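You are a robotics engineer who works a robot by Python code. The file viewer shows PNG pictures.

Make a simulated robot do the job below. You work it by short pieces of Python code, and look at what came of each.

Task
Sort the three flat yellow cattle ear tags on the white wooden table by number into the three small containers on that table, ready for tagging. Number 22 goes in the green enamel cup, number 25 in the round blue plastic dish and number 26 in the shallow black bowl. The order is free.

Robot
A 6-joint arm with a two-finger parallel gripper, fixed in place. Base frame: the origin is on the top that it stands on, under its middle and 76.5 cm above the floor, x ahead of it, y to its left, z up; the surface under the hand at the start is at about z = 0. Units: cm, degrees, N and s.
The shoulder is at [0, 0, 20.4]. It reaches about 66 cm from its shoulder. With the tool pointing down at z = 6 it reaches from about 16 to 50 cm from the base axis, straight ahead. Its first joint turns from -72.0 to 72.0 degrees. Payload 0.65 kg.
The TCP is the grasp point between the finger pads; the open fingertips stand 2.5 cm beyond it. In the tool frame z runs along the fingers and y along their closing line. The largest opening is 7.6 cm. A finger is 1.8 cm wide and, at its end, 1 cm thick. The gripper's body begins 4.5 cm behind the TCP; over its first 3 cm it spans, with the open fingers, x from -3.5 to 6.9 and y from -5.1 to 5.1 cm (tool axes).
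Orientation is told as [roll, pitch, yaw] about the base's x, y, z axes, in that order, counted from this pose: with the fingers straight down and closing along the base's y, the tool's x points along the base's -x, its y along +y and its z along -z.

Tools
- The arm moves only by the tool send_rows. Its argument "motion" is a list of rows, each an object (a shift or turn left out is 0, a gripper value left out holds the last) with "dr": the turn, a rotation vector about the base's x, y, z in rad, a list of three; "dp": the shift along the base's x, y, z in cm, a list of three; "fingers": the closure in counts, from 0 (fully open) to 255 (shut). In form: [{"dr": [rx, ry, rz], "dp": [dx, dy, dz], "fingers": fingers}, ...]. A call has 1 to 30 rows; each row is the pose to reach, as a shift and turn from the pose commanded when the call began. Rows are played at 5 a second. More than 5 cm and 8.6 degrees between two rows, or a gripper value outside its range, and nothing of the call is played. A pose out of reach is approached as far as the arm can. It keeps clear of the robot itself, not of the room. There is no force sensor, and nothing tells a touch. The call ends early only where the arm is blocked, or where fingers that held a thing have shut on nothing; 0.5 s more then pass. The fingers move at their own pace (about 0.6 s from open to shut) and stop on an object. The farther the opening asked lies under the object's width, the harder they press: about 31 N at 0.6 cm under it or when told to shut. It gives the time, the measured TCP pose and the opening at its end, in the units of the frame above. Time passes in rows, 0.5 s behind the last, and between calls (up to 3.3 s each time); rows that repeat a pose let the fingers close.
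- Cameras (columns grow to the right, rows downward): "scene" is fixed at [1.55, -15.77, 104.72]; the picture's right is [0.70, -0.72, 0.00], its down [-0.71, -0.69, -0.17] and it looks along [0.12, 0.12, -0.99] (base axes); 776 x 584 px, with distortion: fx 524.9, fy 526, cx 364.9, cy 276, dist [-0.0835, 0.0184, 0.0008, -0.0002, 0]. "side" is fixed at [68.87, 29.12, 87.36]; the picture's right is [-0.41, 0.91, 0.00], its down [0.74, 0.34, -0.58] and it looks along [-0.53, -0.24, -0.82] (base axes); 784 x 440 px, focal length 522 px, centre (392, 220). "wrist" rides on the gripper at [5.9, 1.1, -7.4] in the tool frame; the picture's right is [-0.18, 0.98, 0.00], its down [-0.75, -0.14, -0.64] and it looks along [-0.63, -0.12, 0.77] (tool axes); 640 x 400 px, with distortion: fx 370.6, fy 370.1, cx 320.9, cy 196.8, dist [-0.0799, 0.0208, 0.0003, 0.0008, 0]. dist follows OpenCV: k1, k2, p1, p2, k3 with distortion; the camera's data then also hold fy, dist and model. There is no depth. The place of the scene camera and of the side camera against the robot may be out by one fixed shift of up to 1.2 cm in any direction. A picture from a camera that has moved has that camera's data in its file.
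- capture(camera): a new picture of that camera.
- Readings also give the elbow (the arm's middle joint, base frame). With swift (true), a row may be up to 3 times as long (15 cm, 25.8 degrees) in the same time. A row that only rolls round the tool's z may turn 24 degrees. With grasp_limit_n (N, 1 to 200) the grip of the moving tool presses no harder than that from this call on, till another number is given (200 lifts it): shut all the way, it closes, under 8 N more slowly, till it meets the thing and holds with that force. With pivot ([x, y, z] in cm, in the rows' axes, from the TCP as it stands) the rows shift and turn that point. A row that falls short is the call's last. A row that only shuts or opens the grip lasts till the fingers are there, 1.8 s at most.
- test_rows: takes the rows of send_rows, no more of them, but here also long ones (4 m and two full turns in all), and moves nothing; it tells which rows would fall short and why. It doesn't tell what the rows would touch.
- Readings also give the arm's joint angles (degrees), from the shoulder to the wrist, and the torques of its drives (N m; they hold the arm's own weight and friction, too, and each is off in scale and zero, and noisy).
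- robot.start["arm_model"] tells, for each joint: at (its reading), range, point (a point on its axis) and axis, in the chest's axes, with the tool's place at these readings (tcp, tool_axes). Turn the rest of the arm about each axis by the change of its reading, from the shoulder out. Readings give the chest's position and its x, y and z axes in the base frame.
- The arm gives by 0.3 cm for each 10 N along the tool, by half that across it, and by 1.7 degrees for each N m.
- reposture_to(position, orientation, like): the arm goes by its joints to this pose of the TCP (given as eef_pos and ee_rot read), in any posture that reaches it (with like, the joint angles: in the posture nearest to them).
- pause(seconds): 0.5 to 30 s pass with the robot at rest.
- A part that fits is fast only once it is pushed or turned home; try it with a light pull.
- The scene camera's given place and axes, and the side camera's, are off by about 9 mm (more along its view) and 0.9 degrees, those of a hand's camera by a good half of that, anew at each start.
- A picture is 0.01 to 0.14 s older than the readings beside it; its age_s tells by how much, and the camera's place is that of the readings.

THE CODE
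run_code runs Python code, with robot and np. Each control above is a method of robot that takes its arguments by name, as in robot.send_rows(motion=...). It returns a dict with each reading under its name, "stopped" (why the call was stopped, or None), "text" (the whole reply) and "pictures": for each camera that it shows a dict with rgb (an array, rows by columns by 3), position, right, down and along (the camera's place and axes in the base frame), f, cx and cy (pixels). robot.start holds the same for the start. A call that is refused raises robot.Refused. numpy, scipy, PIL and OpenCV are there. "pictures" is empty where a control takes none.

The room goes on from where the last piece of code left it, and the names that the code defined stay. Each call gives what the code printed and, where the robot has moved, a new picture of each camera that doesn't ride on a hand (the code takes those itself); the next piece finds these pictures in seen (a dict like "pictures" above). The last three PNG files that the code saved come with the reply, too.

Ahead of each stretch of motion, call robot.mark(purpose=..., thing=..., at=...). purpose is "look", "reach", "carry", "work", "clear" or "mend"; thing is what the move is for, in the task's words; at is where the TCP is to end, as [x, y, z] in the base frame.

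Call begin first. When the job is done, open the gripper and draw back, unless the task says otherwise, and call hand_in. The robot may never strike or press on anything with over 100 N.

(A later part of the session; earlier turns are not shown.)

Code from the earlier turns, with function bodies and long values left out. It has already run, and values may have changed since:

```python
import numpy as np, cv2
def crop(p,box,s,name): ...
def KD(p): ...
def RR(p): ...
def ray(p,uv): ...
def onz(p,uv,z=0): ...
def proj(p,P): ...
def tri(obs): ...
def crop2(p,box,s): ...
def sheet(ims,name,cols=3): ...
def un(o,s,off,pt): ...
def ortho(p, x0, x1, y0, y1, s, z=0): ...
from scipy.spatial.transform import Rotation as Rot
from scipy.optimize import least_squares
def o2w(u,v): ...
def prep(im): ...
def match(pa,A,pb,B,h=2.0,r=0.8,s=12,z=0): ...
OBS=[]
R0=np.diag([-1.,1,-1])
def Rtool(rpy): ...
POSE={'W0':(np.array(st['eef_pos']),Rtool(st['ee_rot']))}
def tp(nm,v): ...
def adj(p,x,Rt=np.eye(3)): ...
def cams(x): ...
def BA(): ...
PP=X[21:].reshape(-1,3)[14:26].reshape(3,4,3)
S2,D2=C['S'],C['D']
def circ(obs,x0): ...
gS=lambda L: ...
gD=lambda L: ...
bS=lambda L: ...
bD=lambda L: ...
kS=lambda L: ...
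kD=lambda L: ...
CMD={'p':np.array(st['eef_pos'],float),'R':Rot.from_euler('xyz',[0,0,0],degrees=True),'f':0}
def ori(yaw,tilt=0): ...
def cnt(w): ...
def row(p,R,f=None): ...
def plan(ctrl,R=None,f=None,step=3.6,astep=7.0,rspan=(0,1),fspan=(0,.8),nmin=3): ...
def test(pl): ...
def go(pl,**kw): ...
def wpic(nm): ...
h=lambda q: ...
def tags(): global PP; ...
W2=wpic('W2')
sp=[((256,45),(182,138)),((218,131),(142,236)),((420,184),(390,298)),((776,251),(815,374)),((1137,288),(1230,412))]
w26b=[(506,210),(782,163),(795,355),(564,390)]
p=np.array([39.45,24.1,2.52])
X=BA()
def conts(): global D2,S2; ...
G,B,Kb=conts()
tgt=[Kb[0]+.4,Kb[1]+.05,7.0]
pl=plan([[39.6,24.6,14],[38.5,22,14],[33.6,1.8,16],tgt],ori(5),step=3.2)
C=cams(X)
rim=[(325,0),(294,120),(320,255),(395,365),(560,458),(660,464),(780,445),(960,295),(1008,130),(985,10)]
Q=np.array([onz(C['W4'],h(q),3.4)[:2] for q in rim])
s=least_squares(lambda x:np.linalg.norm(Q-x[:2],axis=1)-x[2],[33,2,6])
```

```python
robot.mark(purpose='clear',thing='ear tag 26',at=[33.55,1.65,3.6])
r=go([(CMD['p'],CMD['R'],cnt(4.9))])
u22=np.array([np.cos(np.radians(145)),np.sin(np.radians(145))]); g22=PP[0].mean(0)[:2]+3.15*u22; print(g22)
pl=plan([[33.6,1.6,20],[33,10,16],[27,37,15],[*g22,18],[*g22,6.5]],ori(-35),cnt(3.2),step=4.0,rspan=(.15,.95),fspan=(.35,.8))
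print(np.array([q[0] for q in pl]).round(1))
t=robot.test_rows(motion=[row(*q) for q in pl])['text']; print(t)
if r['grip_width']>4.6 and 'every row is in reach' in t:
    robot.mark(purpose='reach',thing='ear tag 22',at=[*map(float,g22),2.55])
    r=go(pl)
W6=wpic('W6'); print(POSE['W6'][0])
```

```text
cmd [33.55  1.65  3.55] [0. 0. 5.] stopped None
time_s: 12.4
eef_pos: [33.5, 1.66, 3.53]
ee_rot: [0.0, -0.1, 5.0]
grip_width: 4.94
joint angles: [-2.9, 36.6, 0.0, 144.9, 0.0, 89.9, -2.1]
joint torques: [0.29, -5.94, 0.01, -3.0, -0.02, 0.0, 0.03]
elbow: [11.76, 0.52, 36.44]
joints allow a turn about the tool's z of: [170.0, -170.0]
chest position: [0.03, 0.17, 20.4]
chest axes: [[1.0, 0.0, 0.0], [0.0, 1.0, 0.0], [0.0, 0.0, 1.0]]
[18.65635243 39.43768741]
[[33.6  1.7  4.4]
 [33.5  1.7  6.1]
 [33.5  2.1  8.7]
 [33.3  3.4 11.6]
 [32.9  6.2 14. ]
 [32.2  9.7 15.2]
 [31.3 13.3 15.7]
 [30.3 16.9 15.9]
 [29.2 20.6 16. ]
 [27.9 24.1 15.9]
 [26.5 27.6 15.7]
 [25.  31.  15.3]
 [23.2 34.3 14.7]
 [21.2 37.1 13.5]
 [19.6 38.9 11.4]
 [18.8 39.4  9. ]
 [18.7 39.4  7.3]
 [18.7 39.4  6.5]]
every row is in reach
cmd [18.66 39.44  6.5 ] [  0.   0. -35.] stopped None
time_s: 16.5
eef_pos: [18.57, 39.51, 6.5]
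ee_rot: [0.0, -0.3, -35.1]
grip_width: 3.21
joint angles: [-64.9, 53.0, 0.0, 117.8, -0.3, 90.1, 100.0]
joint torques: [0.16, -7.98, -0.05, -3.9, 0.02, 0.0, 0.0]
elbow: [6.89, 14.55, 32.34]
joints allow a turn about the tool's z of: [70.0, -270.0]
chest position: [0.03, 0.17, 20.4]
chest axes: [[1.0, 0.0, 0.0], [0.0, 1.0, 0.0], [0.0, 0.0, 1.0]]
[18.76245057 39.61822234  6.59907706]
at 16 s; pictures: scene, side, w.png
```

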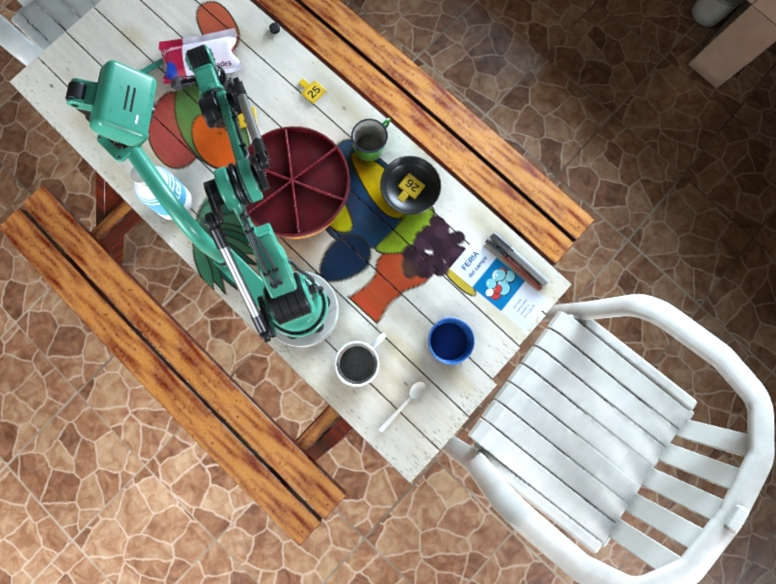

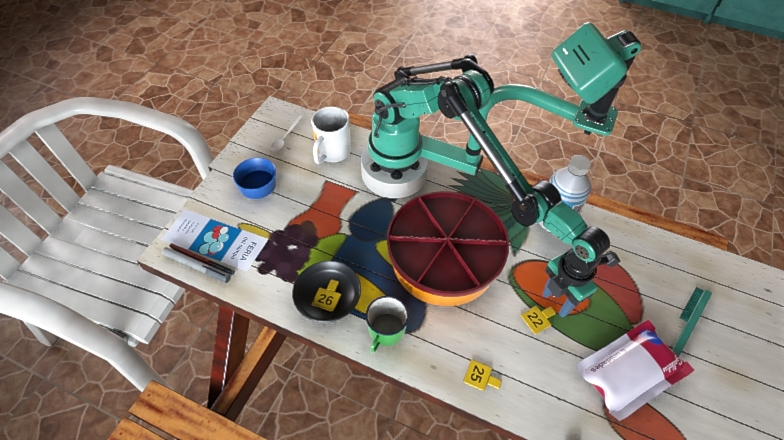

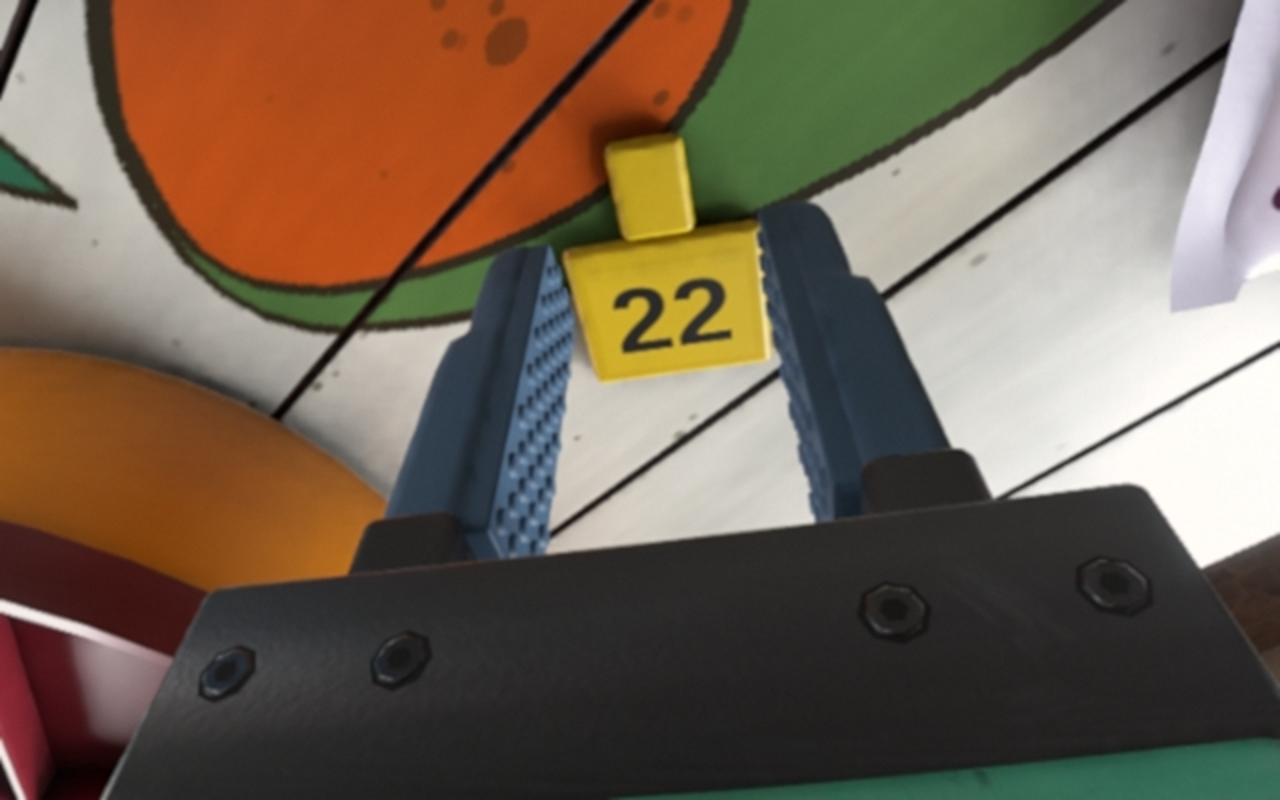

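```python
C=cams(X)
def intool(nm,q,z): return (POSE[nm][1].T@(onz(C[nm],h(q),z)-POSE[nm][0]))[:2].round(2)
print('body',[intool('W6',q,.4) for q in [(562,254),(757,222),(770,358),(601,382)]])
print('tab',[intool('W6',q,.6) for q in [(604,148),(682,136),(696,230),(624,241)]])
print('ref 26 held',[intool('W3',q,.4) for q in [(505,211),(787,163),(800,359),(566,393)]],[intool('W3',q,.6) for q in [(558,48),(668,25),(693,172),(593,189)]])
print('fingers',[intool('W6',q,POSE['W6'][0][2]-2.5) for q in [(551,245),(573,320),(758,209)]])
for k,q in ((0,(562,254)),(2,(770,358)),(3,(601,382))): OBS[14+k][0].append(('W6',h(q)))
OBS[6][0].append(('W6',h((506,41))))
X=BA();C=cams(X);tags();G,B,Kb=conts()
```

```text
body [array([-1.33, -2.28]), array([-1.33,  1.95]), array([-4.99,  1.96]), array([-4.98, -2.21])]
tab [array([ 0.9 , -0.86]), array([0.86, 0.67]), array([-1.19,  0.66]), array([-1.17, -0.87])]
ref 26 held [array([ 1.61, -2.08]), array([1.6 , 2.16]), array([-2.02,  2.16]), array([-2.04, -2.04])] [array([ 3.79, -0.68]), array([3.81, 0.76]), array([1.79, 0.8 ]), array([ 1.79, -0.67])]
fingers [array([ 0.79, -1.6 ]), array([-0.68, -1.6 ]), array([0.82, 1.7 ])]
rms 0.63 max 2.8
[[ 0.16  0.57 -0.53 -0.47  0.33 -0.78]
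 [ 0.14  0.32 -0.47  0.77  0.49 -0.06]
 [ 0.23 -0.25 -0.66 -0.09  0.44 -0.15]] [7.15 4.54 0.1 ]
[0.29 0.41 0.39 0.35] [21.3  37.62  0.36] 3.57 4.23 145.1 144.6
[0.18 0.34 0.34 0.32] [35.17 31.34  0.29] 3.69 4.12 90.0 88.2
[0.19 0.35 0.29 0.25] [39.67 24.19  0.27] 3.61 4.24 -160.9 199.9
green [34.2  14.13  6.11  3.27] blue [ 15.57 -24.9    3.72   4.47] black [33.11  1.62  3.41  6.09]
at 16 s; pictures: none, as the robot has not moved
```

```python
p=np.array([18.66-.09+.06,39.44-.12-.04,2.52])
pl=plan([[p[0],p[1],5],p],step=1.4)
r=go(pl+[(p,CMD['R'],CMD['f']),(p,CMD['R'],255)],grasp_limit_n=16)
W7=wpic('W7'); print(POSE['W7'][0])
def box(x,y,z,n=9): return np.array(np.meshgrid(np.linspace(*x,n),np.linspace(*y,n),np.linspace(*z,n))).reshape(3,-1).T
def handpts(w):
    a=w/2
    return {'f':np.vstack([box((-.9,.9),(-a-1,a+1),(.9,2.5)),box((-.9,.9),(-a-1.35,a+1.35),(-2.5,.9),15),box((-1.2,1.2),(-a-1.5,a+1.5),(-4.5,-2.5))]),'b':box((-3.5,6.9),(-5.1,5.1),(-7.5,-4.5),25),'t':box((-5,-1.3),(-2.15,2.15),(2.1,2.55))}
prof=np.array([[2.8+(z-.55)*.47/5.55,z] for z in np.linspace(.55,6.1,80)]+[[rr,6.15] for rr in np.linspace(3.3,3.6,5)]+[[3.15+z*.45/6,z] for z in np.linspace(6.1,0,60)]+[[2.8,0]],'f4')
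def clr(P):
    rz=np.stack([np.linalg.norm(P[:,:2],axis=1),P[:,2]],1)
    return min(-cv2.pointPolygonTest(prof,(float(a),float(b)),True) for a,b in rz)
for tilt in (35,40,45,50,55,60):
    Rt=ori(-90,tilt).as_matrix()@R0; H=handpts(2.05); best=None
    zt=.75-(H['t']@Rt.T)[:,2].min()
    for y in np.arange(-2,1.5,.1):
        T=np.array([0,y,zt]); c=[clr(H[k]@Rt.T+T) for k in 'ft']
        if best is None or min(c)>min(best[1]): best=(y,c)
    T=np.array([0,best[0],zt]);Pb=H['b']@Rt.T+T
    print(tilt,T.round(2),np.round(best[1],2),'body',round(clr(Pb[Pb[:,2]<9]),2),Pb[:,2].min().round(1))
```

```text
cmd [18.63 39.28  2.52] [  0.   0. -35.] stopped None
time_s: 18.9
eef_pos: [18.55, 39.25, 2.48]
ee_rot: [0.0, -0.3, -35.1]
grip_width: 1.52
joint angles: [-64.9, 58.9, 0.0, 125.5, -0.3, 90.1, 99.9]
joint torques: [0.2, -8.23, -0.03, -3.9, 0.01, -0.02, 0.01]
elbow: [7.4, 15.31, 30.61]
joints allow a turn about the tool's z of: [70.0, -270.0]
chest position: [0.03, 0.17, 20.4]
chest axes: [[1.0, 0.0, 0.0], [0.0, 1.0, 0.0], [0.0, 0.0, 1.0]]
[18.6397718  39.25836313  2.51747556]
35 [0.   0.4  5.71] [-0.17 -0.14] body 1.84 7.4
40 [0.   0.7  5.92] [-0.14  0.05] body 1.56 7.1
45 [0.   0.1  6.09] [-0.05 -0.06] body 1.84 6.8
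50 [ 0.   -0.1   6.22] [0.07 0.1 ] body 1.87 6.4
55 [ 0.   -0.3   6.31] [0.19 0.25] body 1.9 6.0
60 [ 0.   -0.4   6.36] [0.21 0.43] body 1.83 5.6
at 19 s; pictures: scene, side, w.png
```

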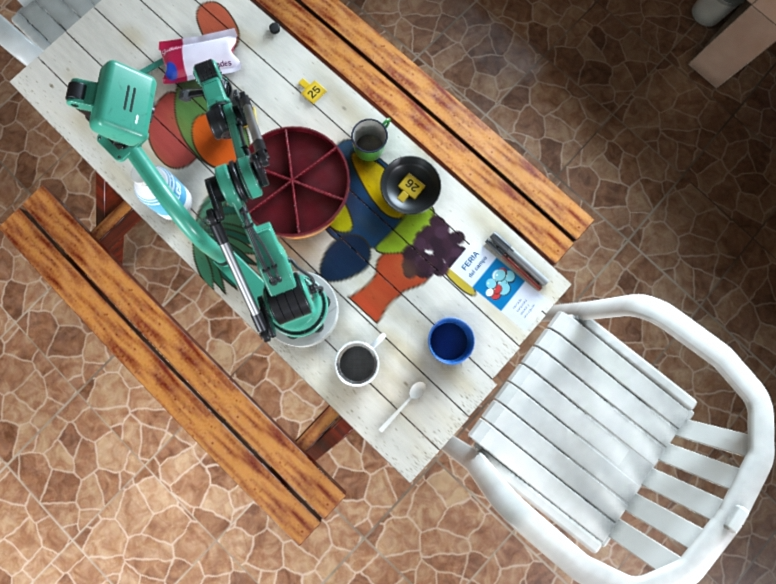

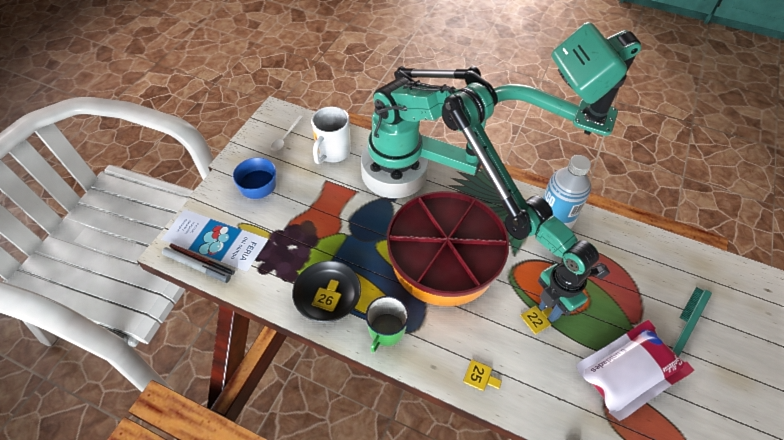

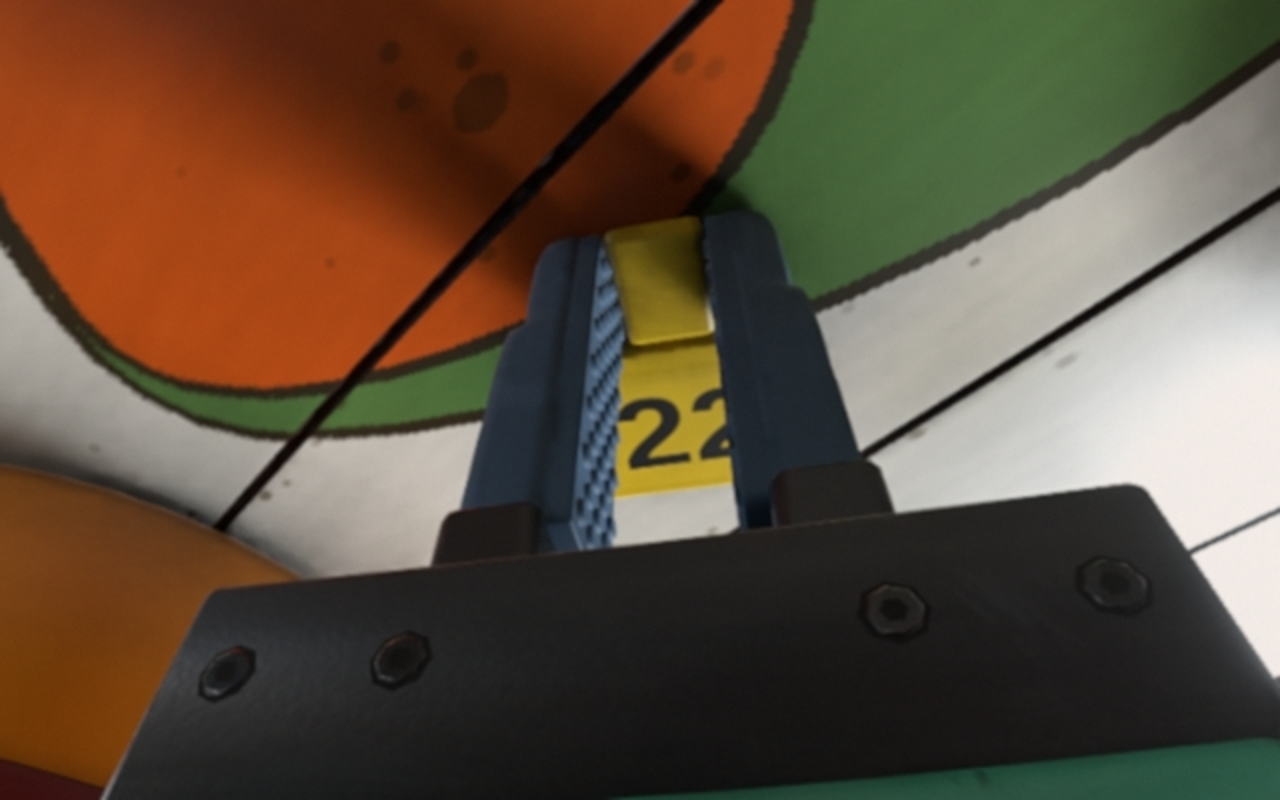

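```python
for tilt in (58,62,66):
  for z in (6.4,6.6,6.8):
    Rt=ori(-90,tilt).as_matrix()@R0; H=handpts(2.05)
    L=[(min(clr(H[k]@Rt.T+[0,y,z]) for k in 'f'),min(clr(H[k]@Rt.T+[0,y,z]) for k in 't'),y) for y in np.arange(-1.5,.5,.1)]
    b=max(L,key=lambda q:min(q[:2])); print(tilt,z,np.round(b,2),'low',((H['t']@Rt.T)[:,2].min()+z).round(2))
Rc=ori(-90,62)
pl=plan([[18.6,39.3,18],[24,36,17],[34.2,20,19],[34.2,13.5,18],[34.2,13.5,13]],Rc,step=3.2,astep=6.5,rspan=(.14,.97))
print(len(pl)); print(np.array([np.r_[q[0],q[1].as_euler('xyz',degrees=True)] for q in pl]).round(1))
t=robot.test_rows(motion=[row(*q) for q in pl+[([34.2,13.6,6.5],Rc,None)]])['text']; print(t)
if 'every row is in reach' in t:
    robot.mark(purpose='carry',thing='ear tag 22 to the green enamel cup',at=[34.2,13.6,6.6])
    r=go(pl)
    W8=wpic('W8'); print(POSE['W8'][0])
```

```text
58 6.4 [ 0.26  0.34 -0.4 ] low 0.81
58 6.6 [ 0.35  0.31 -0.5 ] low 1.01
58 6.8 [ 0.38  0.33 -0.5 ] low 1.21
62 6.4 [ 0.19  0.51 -0.4 ] low 0.79
62 6.6 [ 0.3   0.48 -0.5 ] low 0.99
62 6.8 [ 0.42  0.5  -0.5 ] low 1.19
66 6.4 [ 0.15  0.48 -0.3 ] low 0.8
66 6.6 [ 0.26  0.56 -0.4 ] low 1.0
66 6.8 [ 0.39  0.63 -0.5 ] low 1.2
19
[[ 18.6  39.3   3.1   0.    0.  -35. ]
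 [ 18.7  39.3   4.3   0.    0.  -35. ]
 [ 18.8  39.2   6.2   0.1   0.2 -35.2]
 [ 19.1  38.9   8.4   0.9   1.7 -36.5]
 [ 19.7  38.3  10.9   2.2   4.5 -38.8]
 [ 20.8  37.2  13.1   3.8   8.4 -41.8]
 [ 22.3  35.6  14.8   5.4  13.  -45.3]
 [ 23.9  33.6  15.9   6.8  17.9 -48.8]
 [ 25.4  31.4  16.6   7.9  22.9 -52.3]
 [ 27.   29.2  17.1   8.7  28.  -55.9]
 [ 28.4  26.8  17.4   9.2  33.1 -59.6]
 [ 29.8  24.5  17.6   9.3  38.2 -63.5]
 [ 31.1  22.   17.5   9.   43.3 -67.6]
 [ 32.3  19.5  17.3   8.   48.3 -72.2]
 [ 33.2  17.1  16.9   6.4  53.1 -77.3]
 [ 33.9  15.1  16.    4.2  57.2 -82.4]
 [ 34.2  13.9  14.7   1.9  60.1 -86.7]
 [ 34.2  13.5  13.5   0.3  61.7 -89.5]
 [ 34.2  13.5  13.    0.   62.  -90. ]]
every row is in reach
cmd [34.2 13.5 13. ] [  0.  62. -90.] stopped stopped in row 7: the held thing left the tool; the commanded pose is now the measured one
time_s: 20.6
eef_pos: [21.6, 36.2, 14.02]
ee_rot: [4.9, 11.3, -43.9]
grip_width: 0.54
joint angles: [-55.1, 34.3, 0.0, 109.5, 10.4, 83.4, 98.9]
joint torques: [-0.27, -6.61, -0.03, -4.64, 0.15, -0.1, 0.0]
elbow: [6.57, 9.08, 36.72]
joints allow a turn about the tool's z of: [70.0, -270.0]
chest position: [0.03, 0.17, 20.4]
chest axes: [[1.0, 0.0, 0.0], [0.0, 1.0, 0.0], [0.0, 0.0, 1.0]]
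stopped in row 7: the held thing left the tool; the commanded pose is now the measured one
[21.68589118 36.23957216 14.0241945 ]
at 21 s; pictures: scene, side, w.png
```

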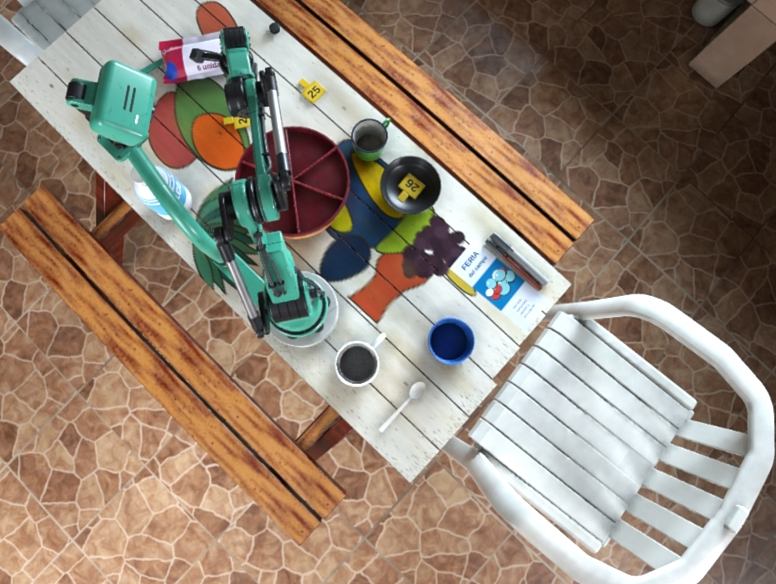

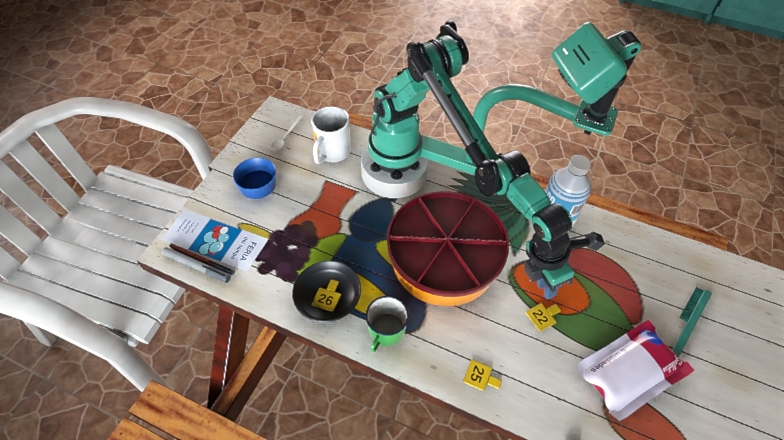

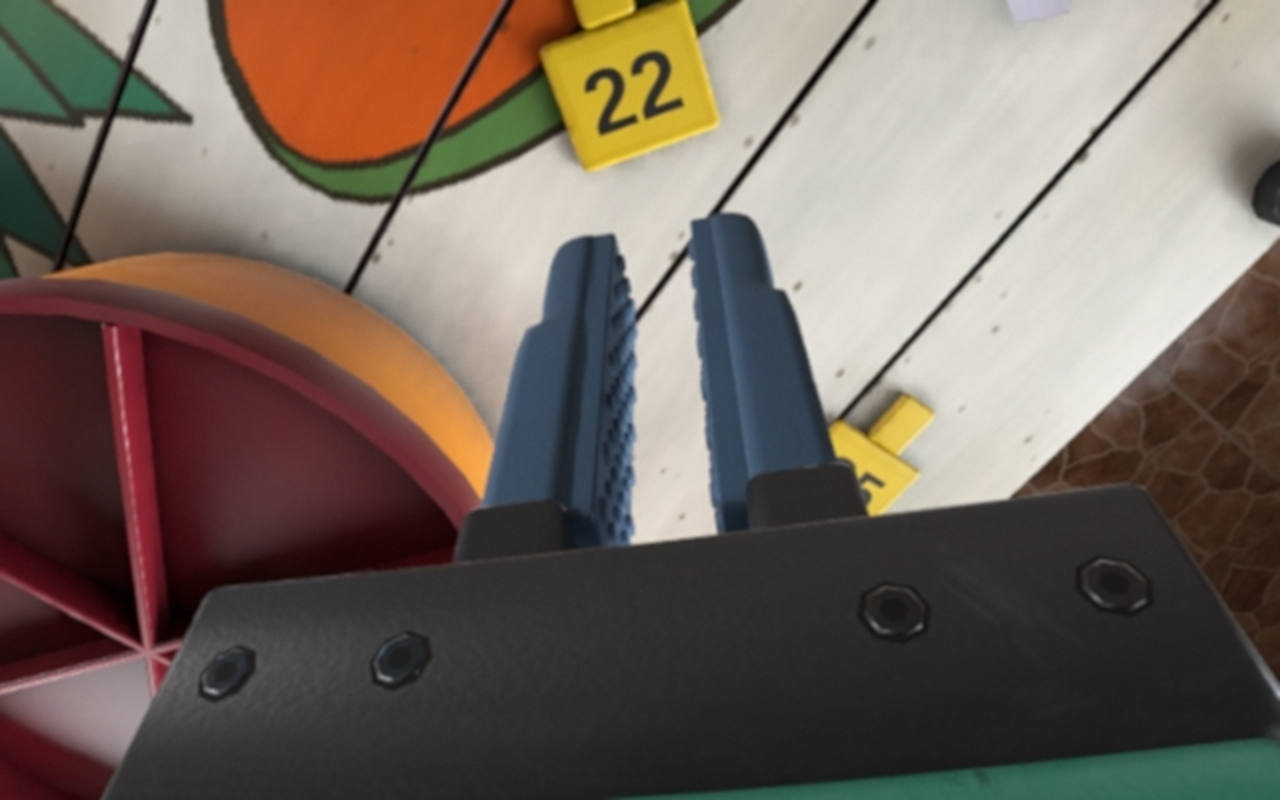

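```python
CMD['p']=np.array(r['eef_pos'],float);CMD['R']=Rot.from_euler('xyz',r['ee_rot'],degrees=True)
W9=wpic('W9'); print(POSE['W9'][0], Rot.from_matrix(POSE['W9'][1]@R0).as_euler('xyz',degrees=True))
C=cams(X)
Q=np.array([onz(C['W8'],h(q),.4) for q in [(540,48),(684,-4),(721,122),(587,172)]]);print(Q.round(2),Q.mean(0))
up=(Q[0]+Q[1]-Q[2]-Q[3])/2; rt=(Q[1]+Q[2]-Q[0]-Q[3])/2;print(np.degrees(np.arctan2(up[1],up[0])),np.degrees(np.arctan2(rt[1],rt[0]))+90)
def br(p,g=.6): 
    q=dict(p);q['rgb']=(255*(p['rgb']/255.)**g).astype('u1');return q
sheet([crop2(br(W7),(270,90,390,210),6),crop2(br(W6),(270,50,390,170),6),crop2(W8,(410,190,470,250),12),crop2(W2,(255,0,375,120),6)],'a.png',2)
print('tab top',tri([(C['W6'],h((624,241))),(C['W7'],h((634,345)))]),tri([(C['W6'],h((696,230))),(C['W7'],h((712,333)))]))
print('table',tri([(C['W6'],h((506,41))),(C['W7'],h((480,102)))]),tri([(C['W6'],h((661,97))),(C['W7'],h((681,173)))]),tri([(C['W6'],h((896,172))),(C['W7'],h((975,262)))]))
```

```text
[21.68589118 36.23957216 14.0241945 ] [  4.88965953  11.36146986 -43.96282749]
[[17.61 37.66  0.4 ]
 [20.17 41.05  0.4 ]
 [23.06 38.95  0.4 ]
 [20.6  35.49  0.4 ]] [20.36100091 38.28746572  0.4       ]
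144.06364622330867 143.79373432875957
tab top (array([19.34, 37.99,  0.16]), [np.float64(0.05), np.float64(0.05)]) (array([20.29, 39.12, -0.04]), [np.float64(0.15), np.float64(0.15)])
table (array([14.88, 39.59,  0.43]), [np.float64(0.04), np.float64(0.04)]) (array([17.81, 40.63, -0.31]), [np.float64(0.06), np.float64(0.06)]) (array([22.72, 43.04, -0.68]), [np.float64(0.05), np.float64(0.05)])
at 21 s; pictures: w.png, a.png
```

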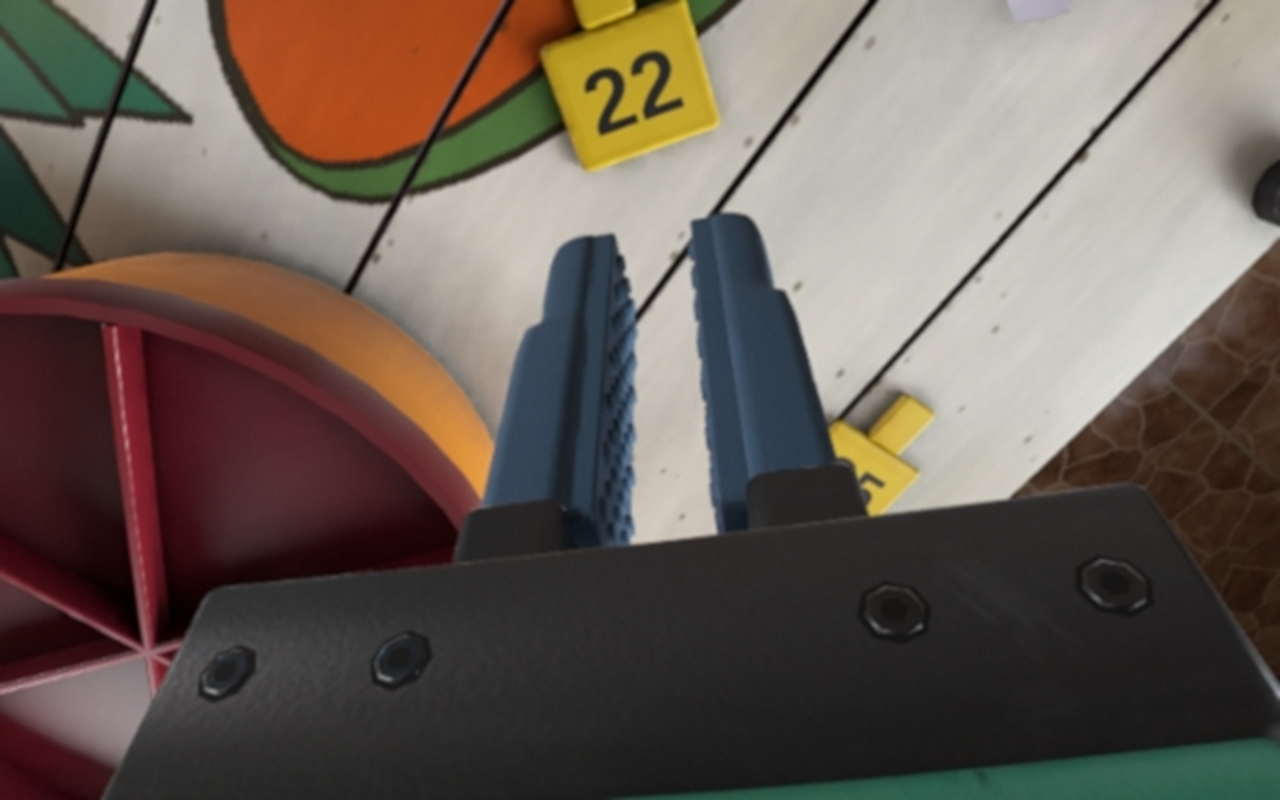

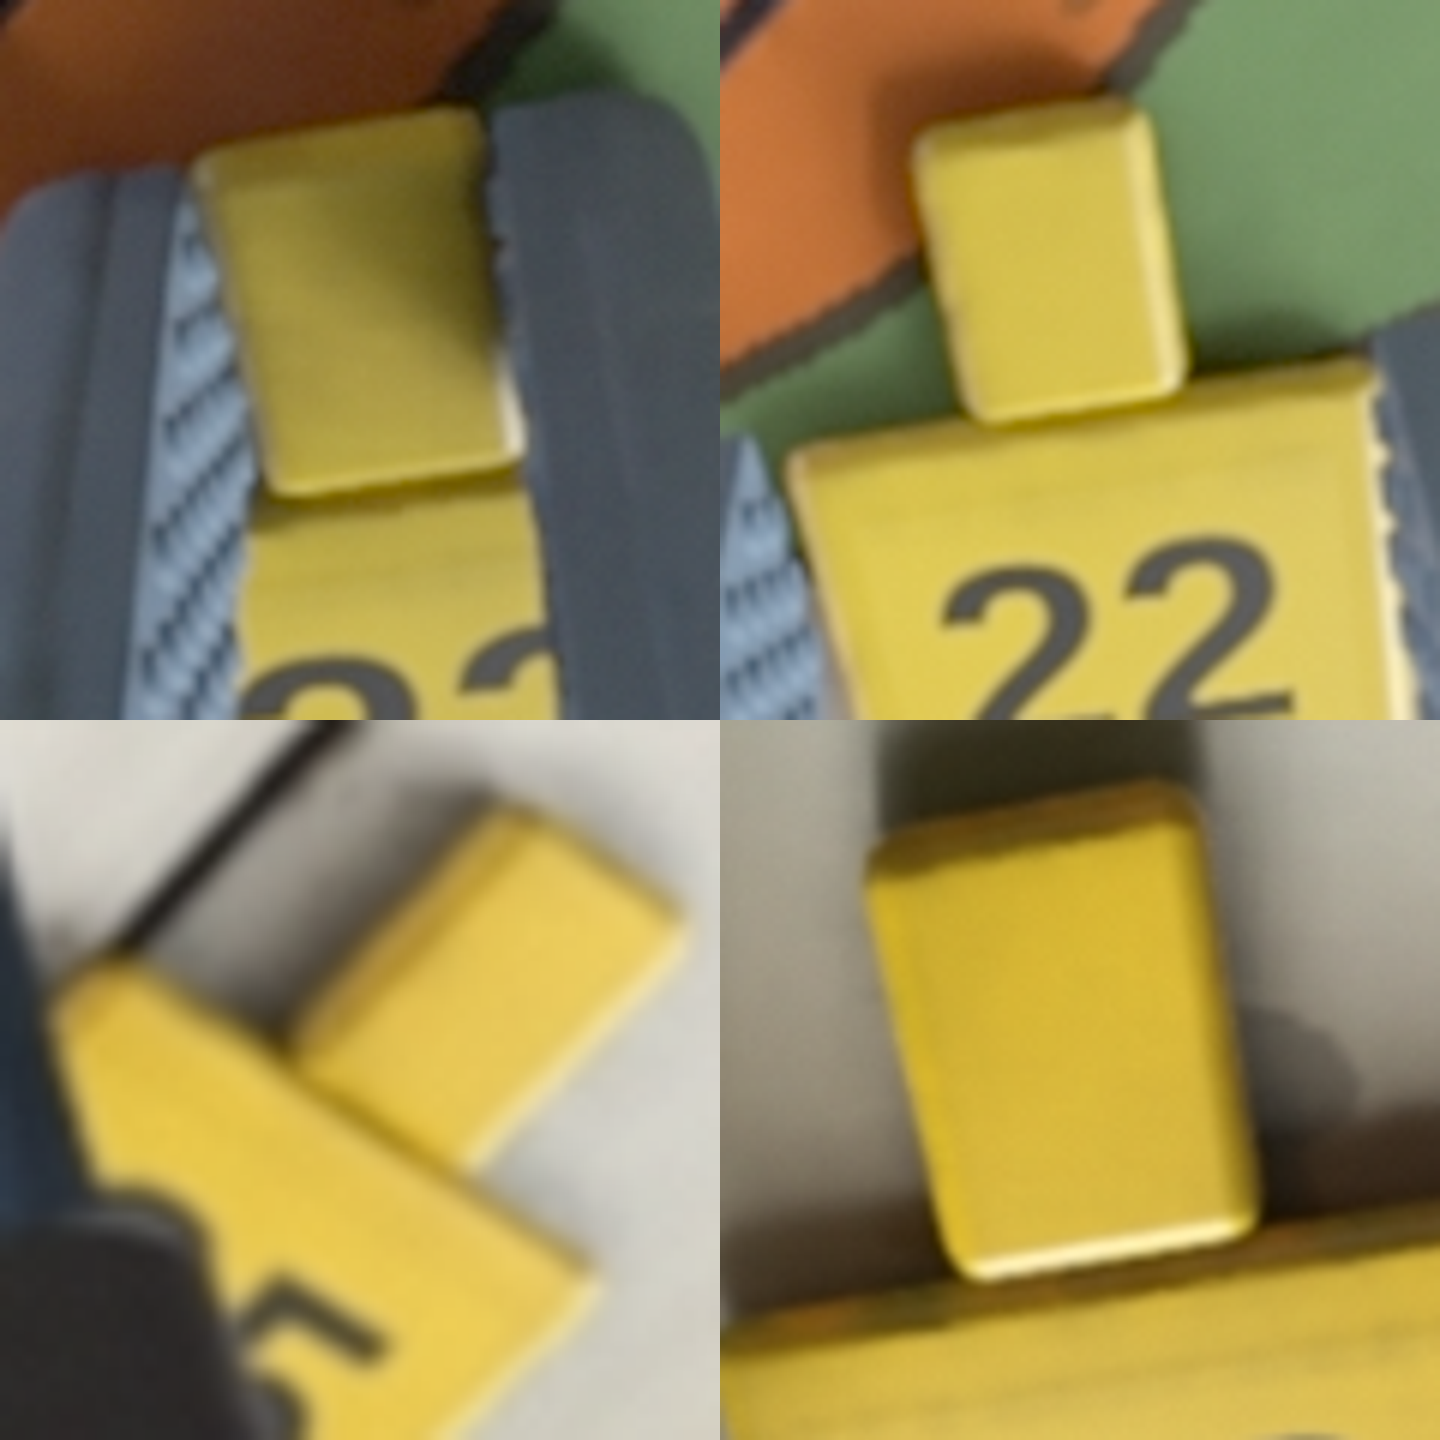

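```python
CMD['f']=cnt(1.1)
u22=np.array([np.cos(np.radians(144)),np.sin(np.radians(144))]); g22=Q.mean(0)[:2]+2.95*u22
robot.mark(purpose='mend',thing='ear tag 22',at=[*map(float,g22),2.5])
r=go(plan([[*g22,10],[*g22,4.5]],ori(-36),cnt(3.0),step=3.0))
W10=wpic('W10'); print(POSE['W10'][0])
```

```text
cmd [17.97 40.02  4.5 ] [  0.   0. -36.] stopped None
time_s: 22.1
eef_pos: [17.85, 39.96, 4.38]
ee_rot: [0.0, -0.2, -36.0]
grip_width: 2.96
joint angles: [-65.9, 56.5, 0.0, 121.3, -0.2, 89.9, 101.9]
joint torques: [-0.27, -8.67, -0.08, -3.79, -0.03, -0.06, 0.06]
elbow: [6.8, 15.25, 31.31]
joints allow a turn about the tool's z of: [70.0, -270.0]
chest position: [0.03, 0.17, 20.4]
chest axes: [[1.0, 0.0, 0.0], [0.0, 1.0, 0.0], [0.0, 0.0, 1.0]]
[18.04447351 40.01473727  4.49596995]
at 22 s; pictures: scene, side, w.png
```

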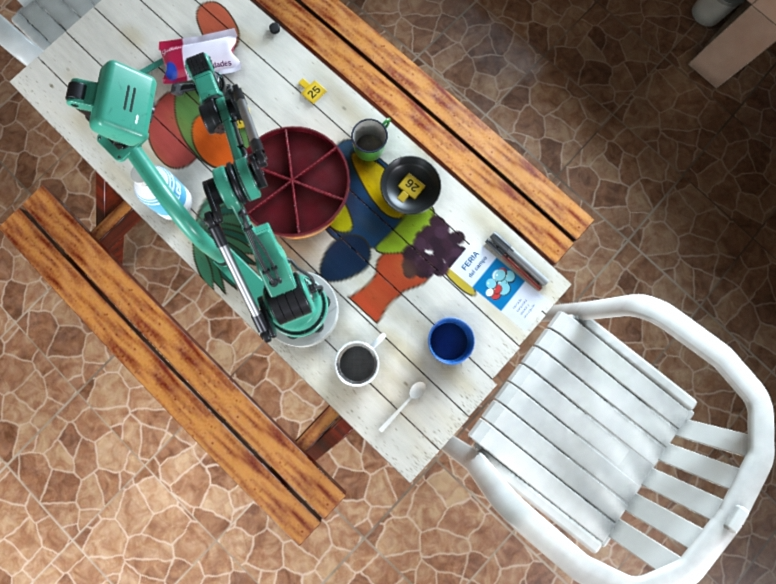

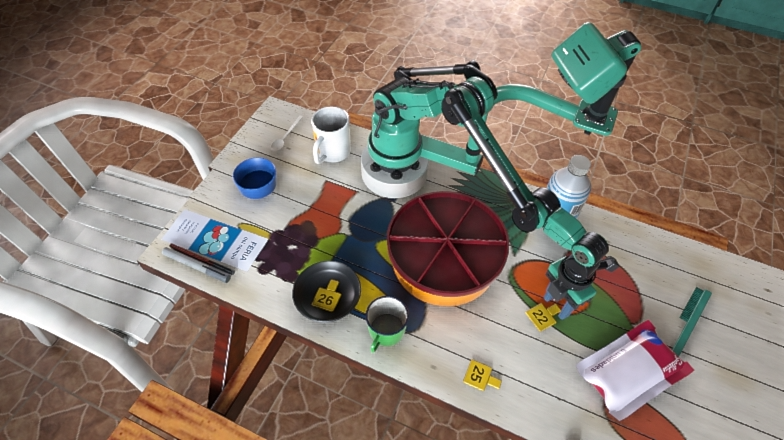

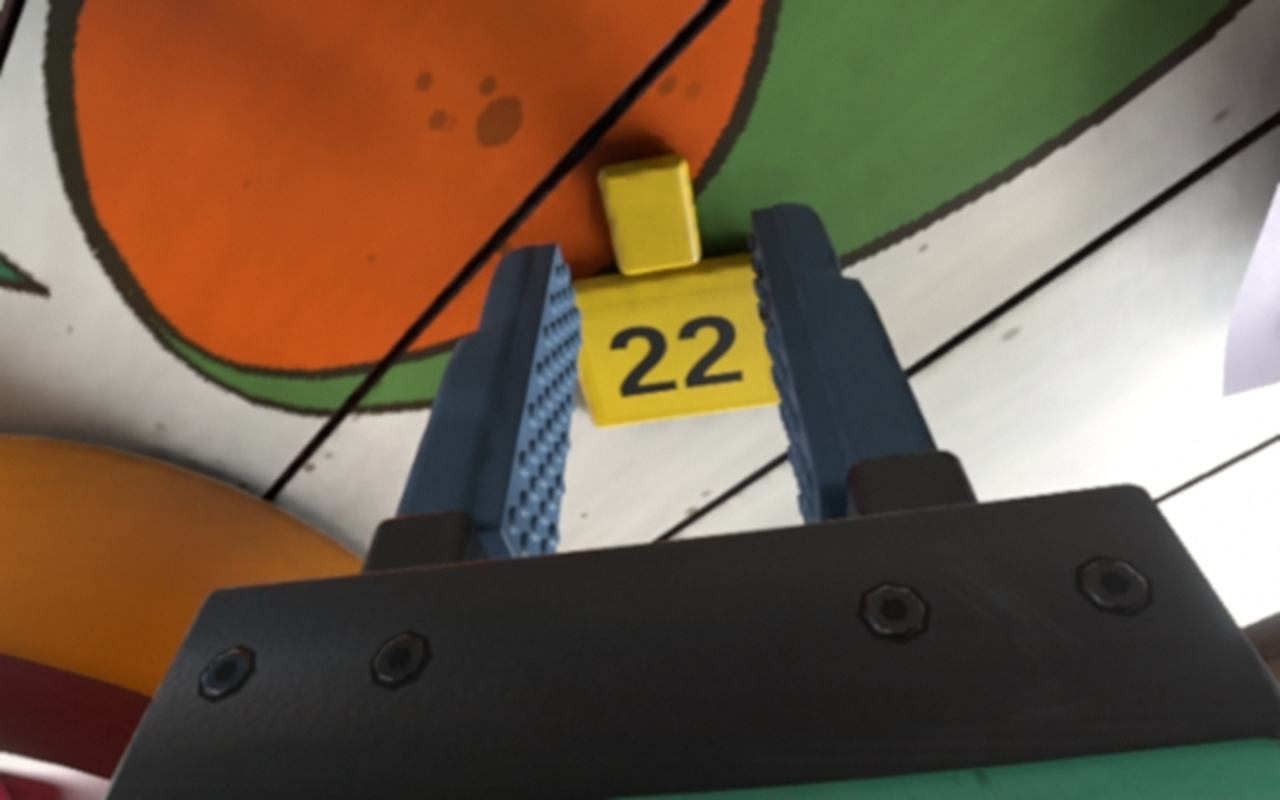

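```python
C=cams(X)
print('tab',[intool('W10',q,.4) for q in [(598,172),(688,160),(702,260),(621,276)]],'BL',intool('W10',(596,427),.4))
print('fingers',[intool('W10',q,POSE['W10'][0][2]-2.5) for q in [(558,244),(581,320),(751,210)]])
# relative camera heights by plane registration
def reg(a,b,x0,x1,y0,y1,s=20):
    ims=[];ms=[]
    for k in (a,b):
        p=dict(C[k]); g=cv2.cvtColor(ortho(p,x0,x1,y0,y1,s),cv2.COLOR_RGB2GRAY).astype('f4'); g=np.log(g+10); g=cv2.GaussianBlur(g,(0,0),2.5)-cv2.GaussianBlur(g,(0,0),8)
        m=np.full((400,640,3),255,'u1'); cv2.fillPoly(m,[np.array([(0,165),(120,190),(200,190),(240,115),(290,110),(290,50),(355,50),(355,95),(420,95),(480,230),(640,230),(640,400),(0,400)])],0); m[:200,575:]=0
        p['rgb']=m; ms.append(cv2.erode(ortho(p,x0,x1,y0,y1,s)[...,0],np.ones((21,21)))>200); ims.append(g)
    M=(ms[0]&ms[1]).astype('u1'); Wm=np.eye(2,3,dtype='f4')
    cc,Wm=cv2.findTransformECC(ims[0],ims[1],Wm,cv2.MOTION_AFFINE,(3,200,1e-6),M,1)
    print(a,b,round(cc,2),Wm.round(4).tolist(),'scale',np.sqrt(np.linalg.det(Wm[:,:2])).round(4),C[a]['position'][2].round(2),C[b]['position'][2].round(2))
reg('W6','W7',10,30,28,52);reg('W6','W10',10,30,28,52);reg('W10','W7',10,30,28,52)
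```

```text
tab [array([ 1.2 , -0.85]), array([1.13, 0.7 ]), array([-0.83,  0.68]), array([-0.9 , -0.87])] BL [-4.56 -2.18]
fingers [array([ 0.78, -1.52]), array([-0.7 , -1.49]), array([0.81, 1.56])]
W6 W7 0.98 [[0.9866999983787537, -0.0006000000284984708, 4.549600124359131], [-0.00039999998989515007, 0.9904999732971191, 4.527299880981445]] scale 0.9886 14.66 10.58
W6 W10 1.0 [[0.9908999800682068, 0.004600000102072954, 1.7161999940872192], [-0.004999999888241291, 0.9950000047683716, 4.995100021362305]] scale 0.993 14.66 12.57
W10 W7 0.98 [[0.9702000021934509, 0.03350000083446503, -0.23849999904632568], [0.004600000102072954, 0.9901000261306763, 0.13079999387264252]] scale 0.98 12.57 10.58
at 22 s; pictures: none, as the robot has not moved
```

```python
p=np.array([17.81,40.02,2.32])
r=go(plan([[p[0],p[1],3.6],p],step=1.0))
W11=wpic('W11'); print(POSE['W11'][0]); C=cams(X)
reg('W6','W11',10,30,28,52);reg('W7','W11',10,30,28,52)
```

```text
cmd [17.81 40.02  2.32] [  0.   0. -36.] stopped None
time_s: 23.1
eef_pos: [17.86, 39.89, 2.49]
ee_rot: [0.0, -0.1, -36.0]
grip_width: 2.96
joint angles: [-66.0, 59.7, 0.0, 124.7, -0.1, 89.9, 102.1]
joint torques: [0.35, -7.3, 0.0, -3.69, 0.08, -0.02, -0.03]
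elbow: [7.11, 15.91, 30.43]
joints allow a turn about the tool's z of: [70.0, -270.0]
chest position: [0.03, 0.17, 20.4]
chest axes: [[1.0, 0.0, 0.0], [0.0, 1.0, 0.0], [0.0, 0.0, 1.0]]
[17.80845303 40.06449348  2.59857105]
Traceback (most recent call last):
  File "code23", line 5, in <module>
    reg('W6','W11',10,30,28,52);reg('W7','W11',10,30,28,52)
    ~~~^^^^^^^^^^^^^^^^^^^^^^^^
  File "code22", line 13, in reg
    cc,Wm=cv2.findTransformECC(ims[0],ims[1],Wm,cv2.MOTION_AFFINE,(3,200,1e-6),M,1)
          ~~~~~~~~~~~~~~~~~~~~^^^^^^^^^^^^^^^^^^^^^^^^^^^^^^^^^^^^^^^^^^^^^^^^^^^^^
cv2.error: OpenCV(4.12.0) /io/opencv/modules/video/src/ecc.cpp:589: error: (-7:Iterations do not converge) The algorithm stopped before its convergence. The correlation is going to be minimized. Images may be uncorrelated or non-overlapped in function 'findTransformECC'
at 23 s; pictures: scene, side, w.png
```

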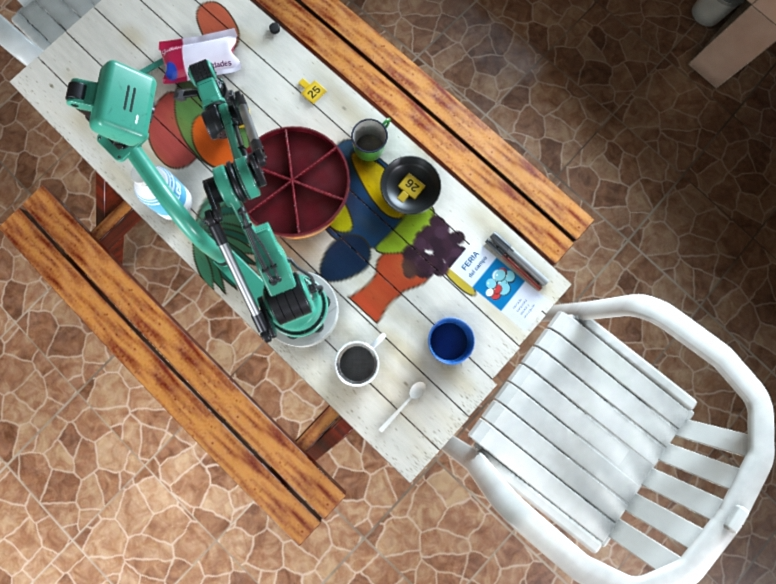

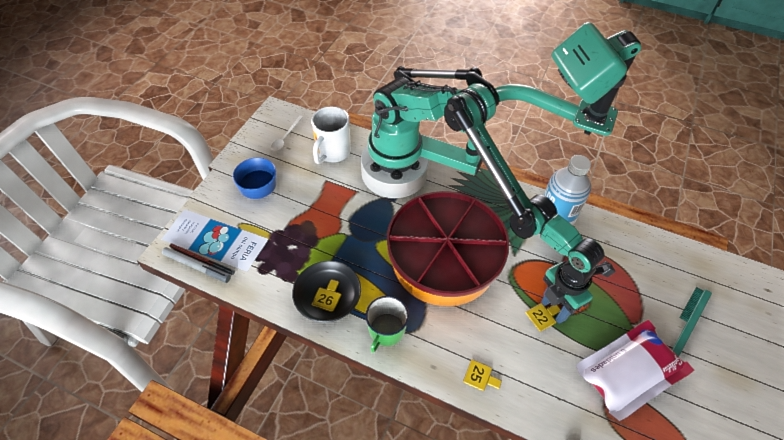

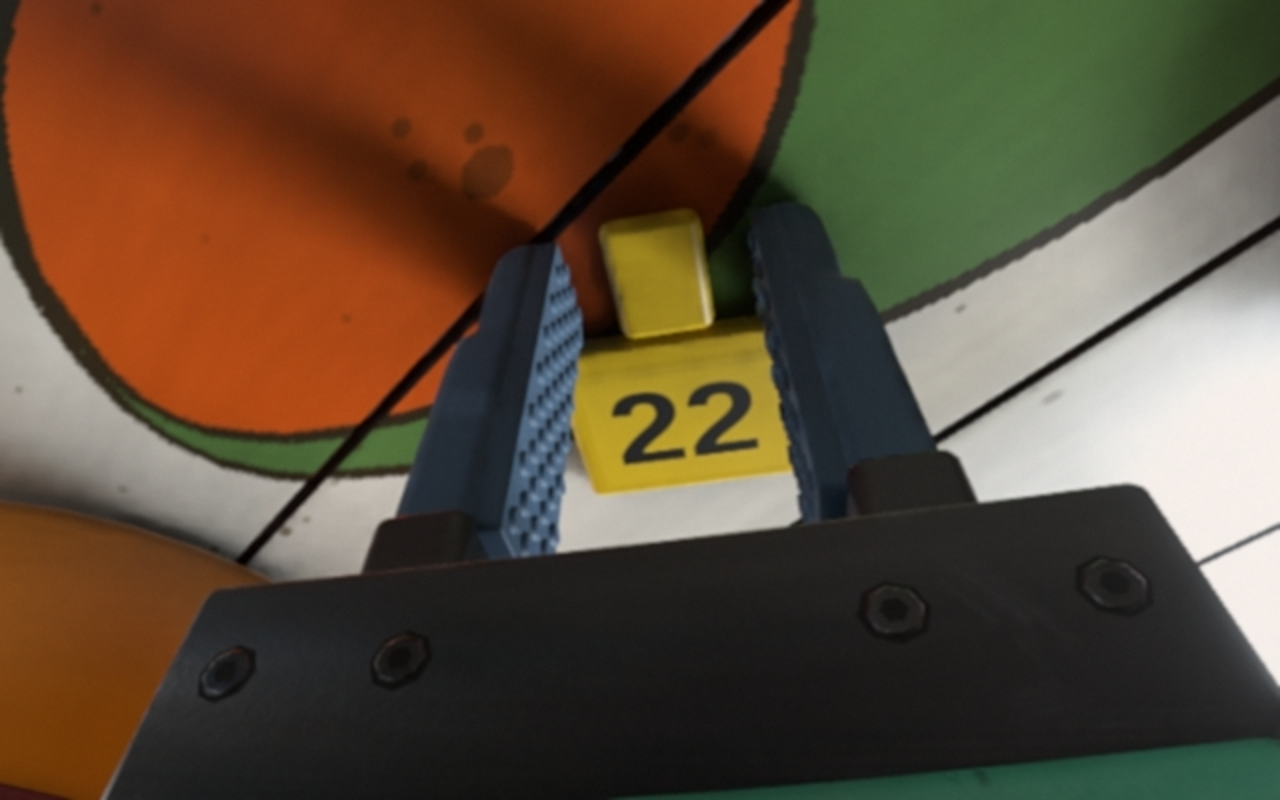

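```python
r=go([(CMD['p'],CMD['R'],255)],grasp_limit_n=200)
W12=wpic('W12')
robot.mark(purpose='carry',thing='ear tag 22 to the green enamel cup',at=[34.2,13.6,6.6])
r=go(plan([[17.85,40.0,4.0]],step=.7))
W13=wpic('W13')
sheet([crop2(br(W12),(250,80,410,280),4),crop2(br(W13),(250,80,410,280),4)],'a.png',2)
```

```text
cmd [17.81 40.02  2.32] [  0.   0. -36.] stopped None
time_s: 23.9
eef_pos: [17.85, 39.87, 2.49]
ee_rot: [-0.1, -0.1, -36.0]
grip_width: 1.52
joint angles: [-66.0, 59.8, 0.0, 124.6, -0.1, 90.0, 102.0]
joint torques: [0.22, -7.69, -0.01, -3.47, -0.02, -0.22, 0.01]
elbow: [7.11, 15.91, 30.43]
joints allow a turn about the tool's z of: [70.0, -270.0]
chest position: [0.03, 0.17, 20.4]
chest axes: [[1.0, 0.0, 0.0], [0.0, 1.0, 0.0], [0.0, 0.0, 1.0]]
cmd [17.85 40.    4.  ] [  0.   0. -36.] stopped None
time_s: 24.9
eef_pos: [17.85, 39.95, 4.01]
ee_rot: [0.0, -0.1, -36.0]
grip_width: 1.52
joint angles: [-66.0, 57.3, 0.0, 122.0, -0.1, 89.9, 102.1]
joint torques: [-0.05, -8.35, -0.02, -4.07, 0.0, -0.03, 0.04]
elbow: [6.84, 15.3, 31.28]
joints allow a turn about the tool's z of: [70.0, -270.0]
chest position: [0.03, 0.17, 20.4]
chest axes: [[1.0, 0.0, 0.0], [0.0, 1.0, 0.0], [0.0, 0.0, 1.0]]
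at 25 s; pictures: scene, side, w.png, a.png
```

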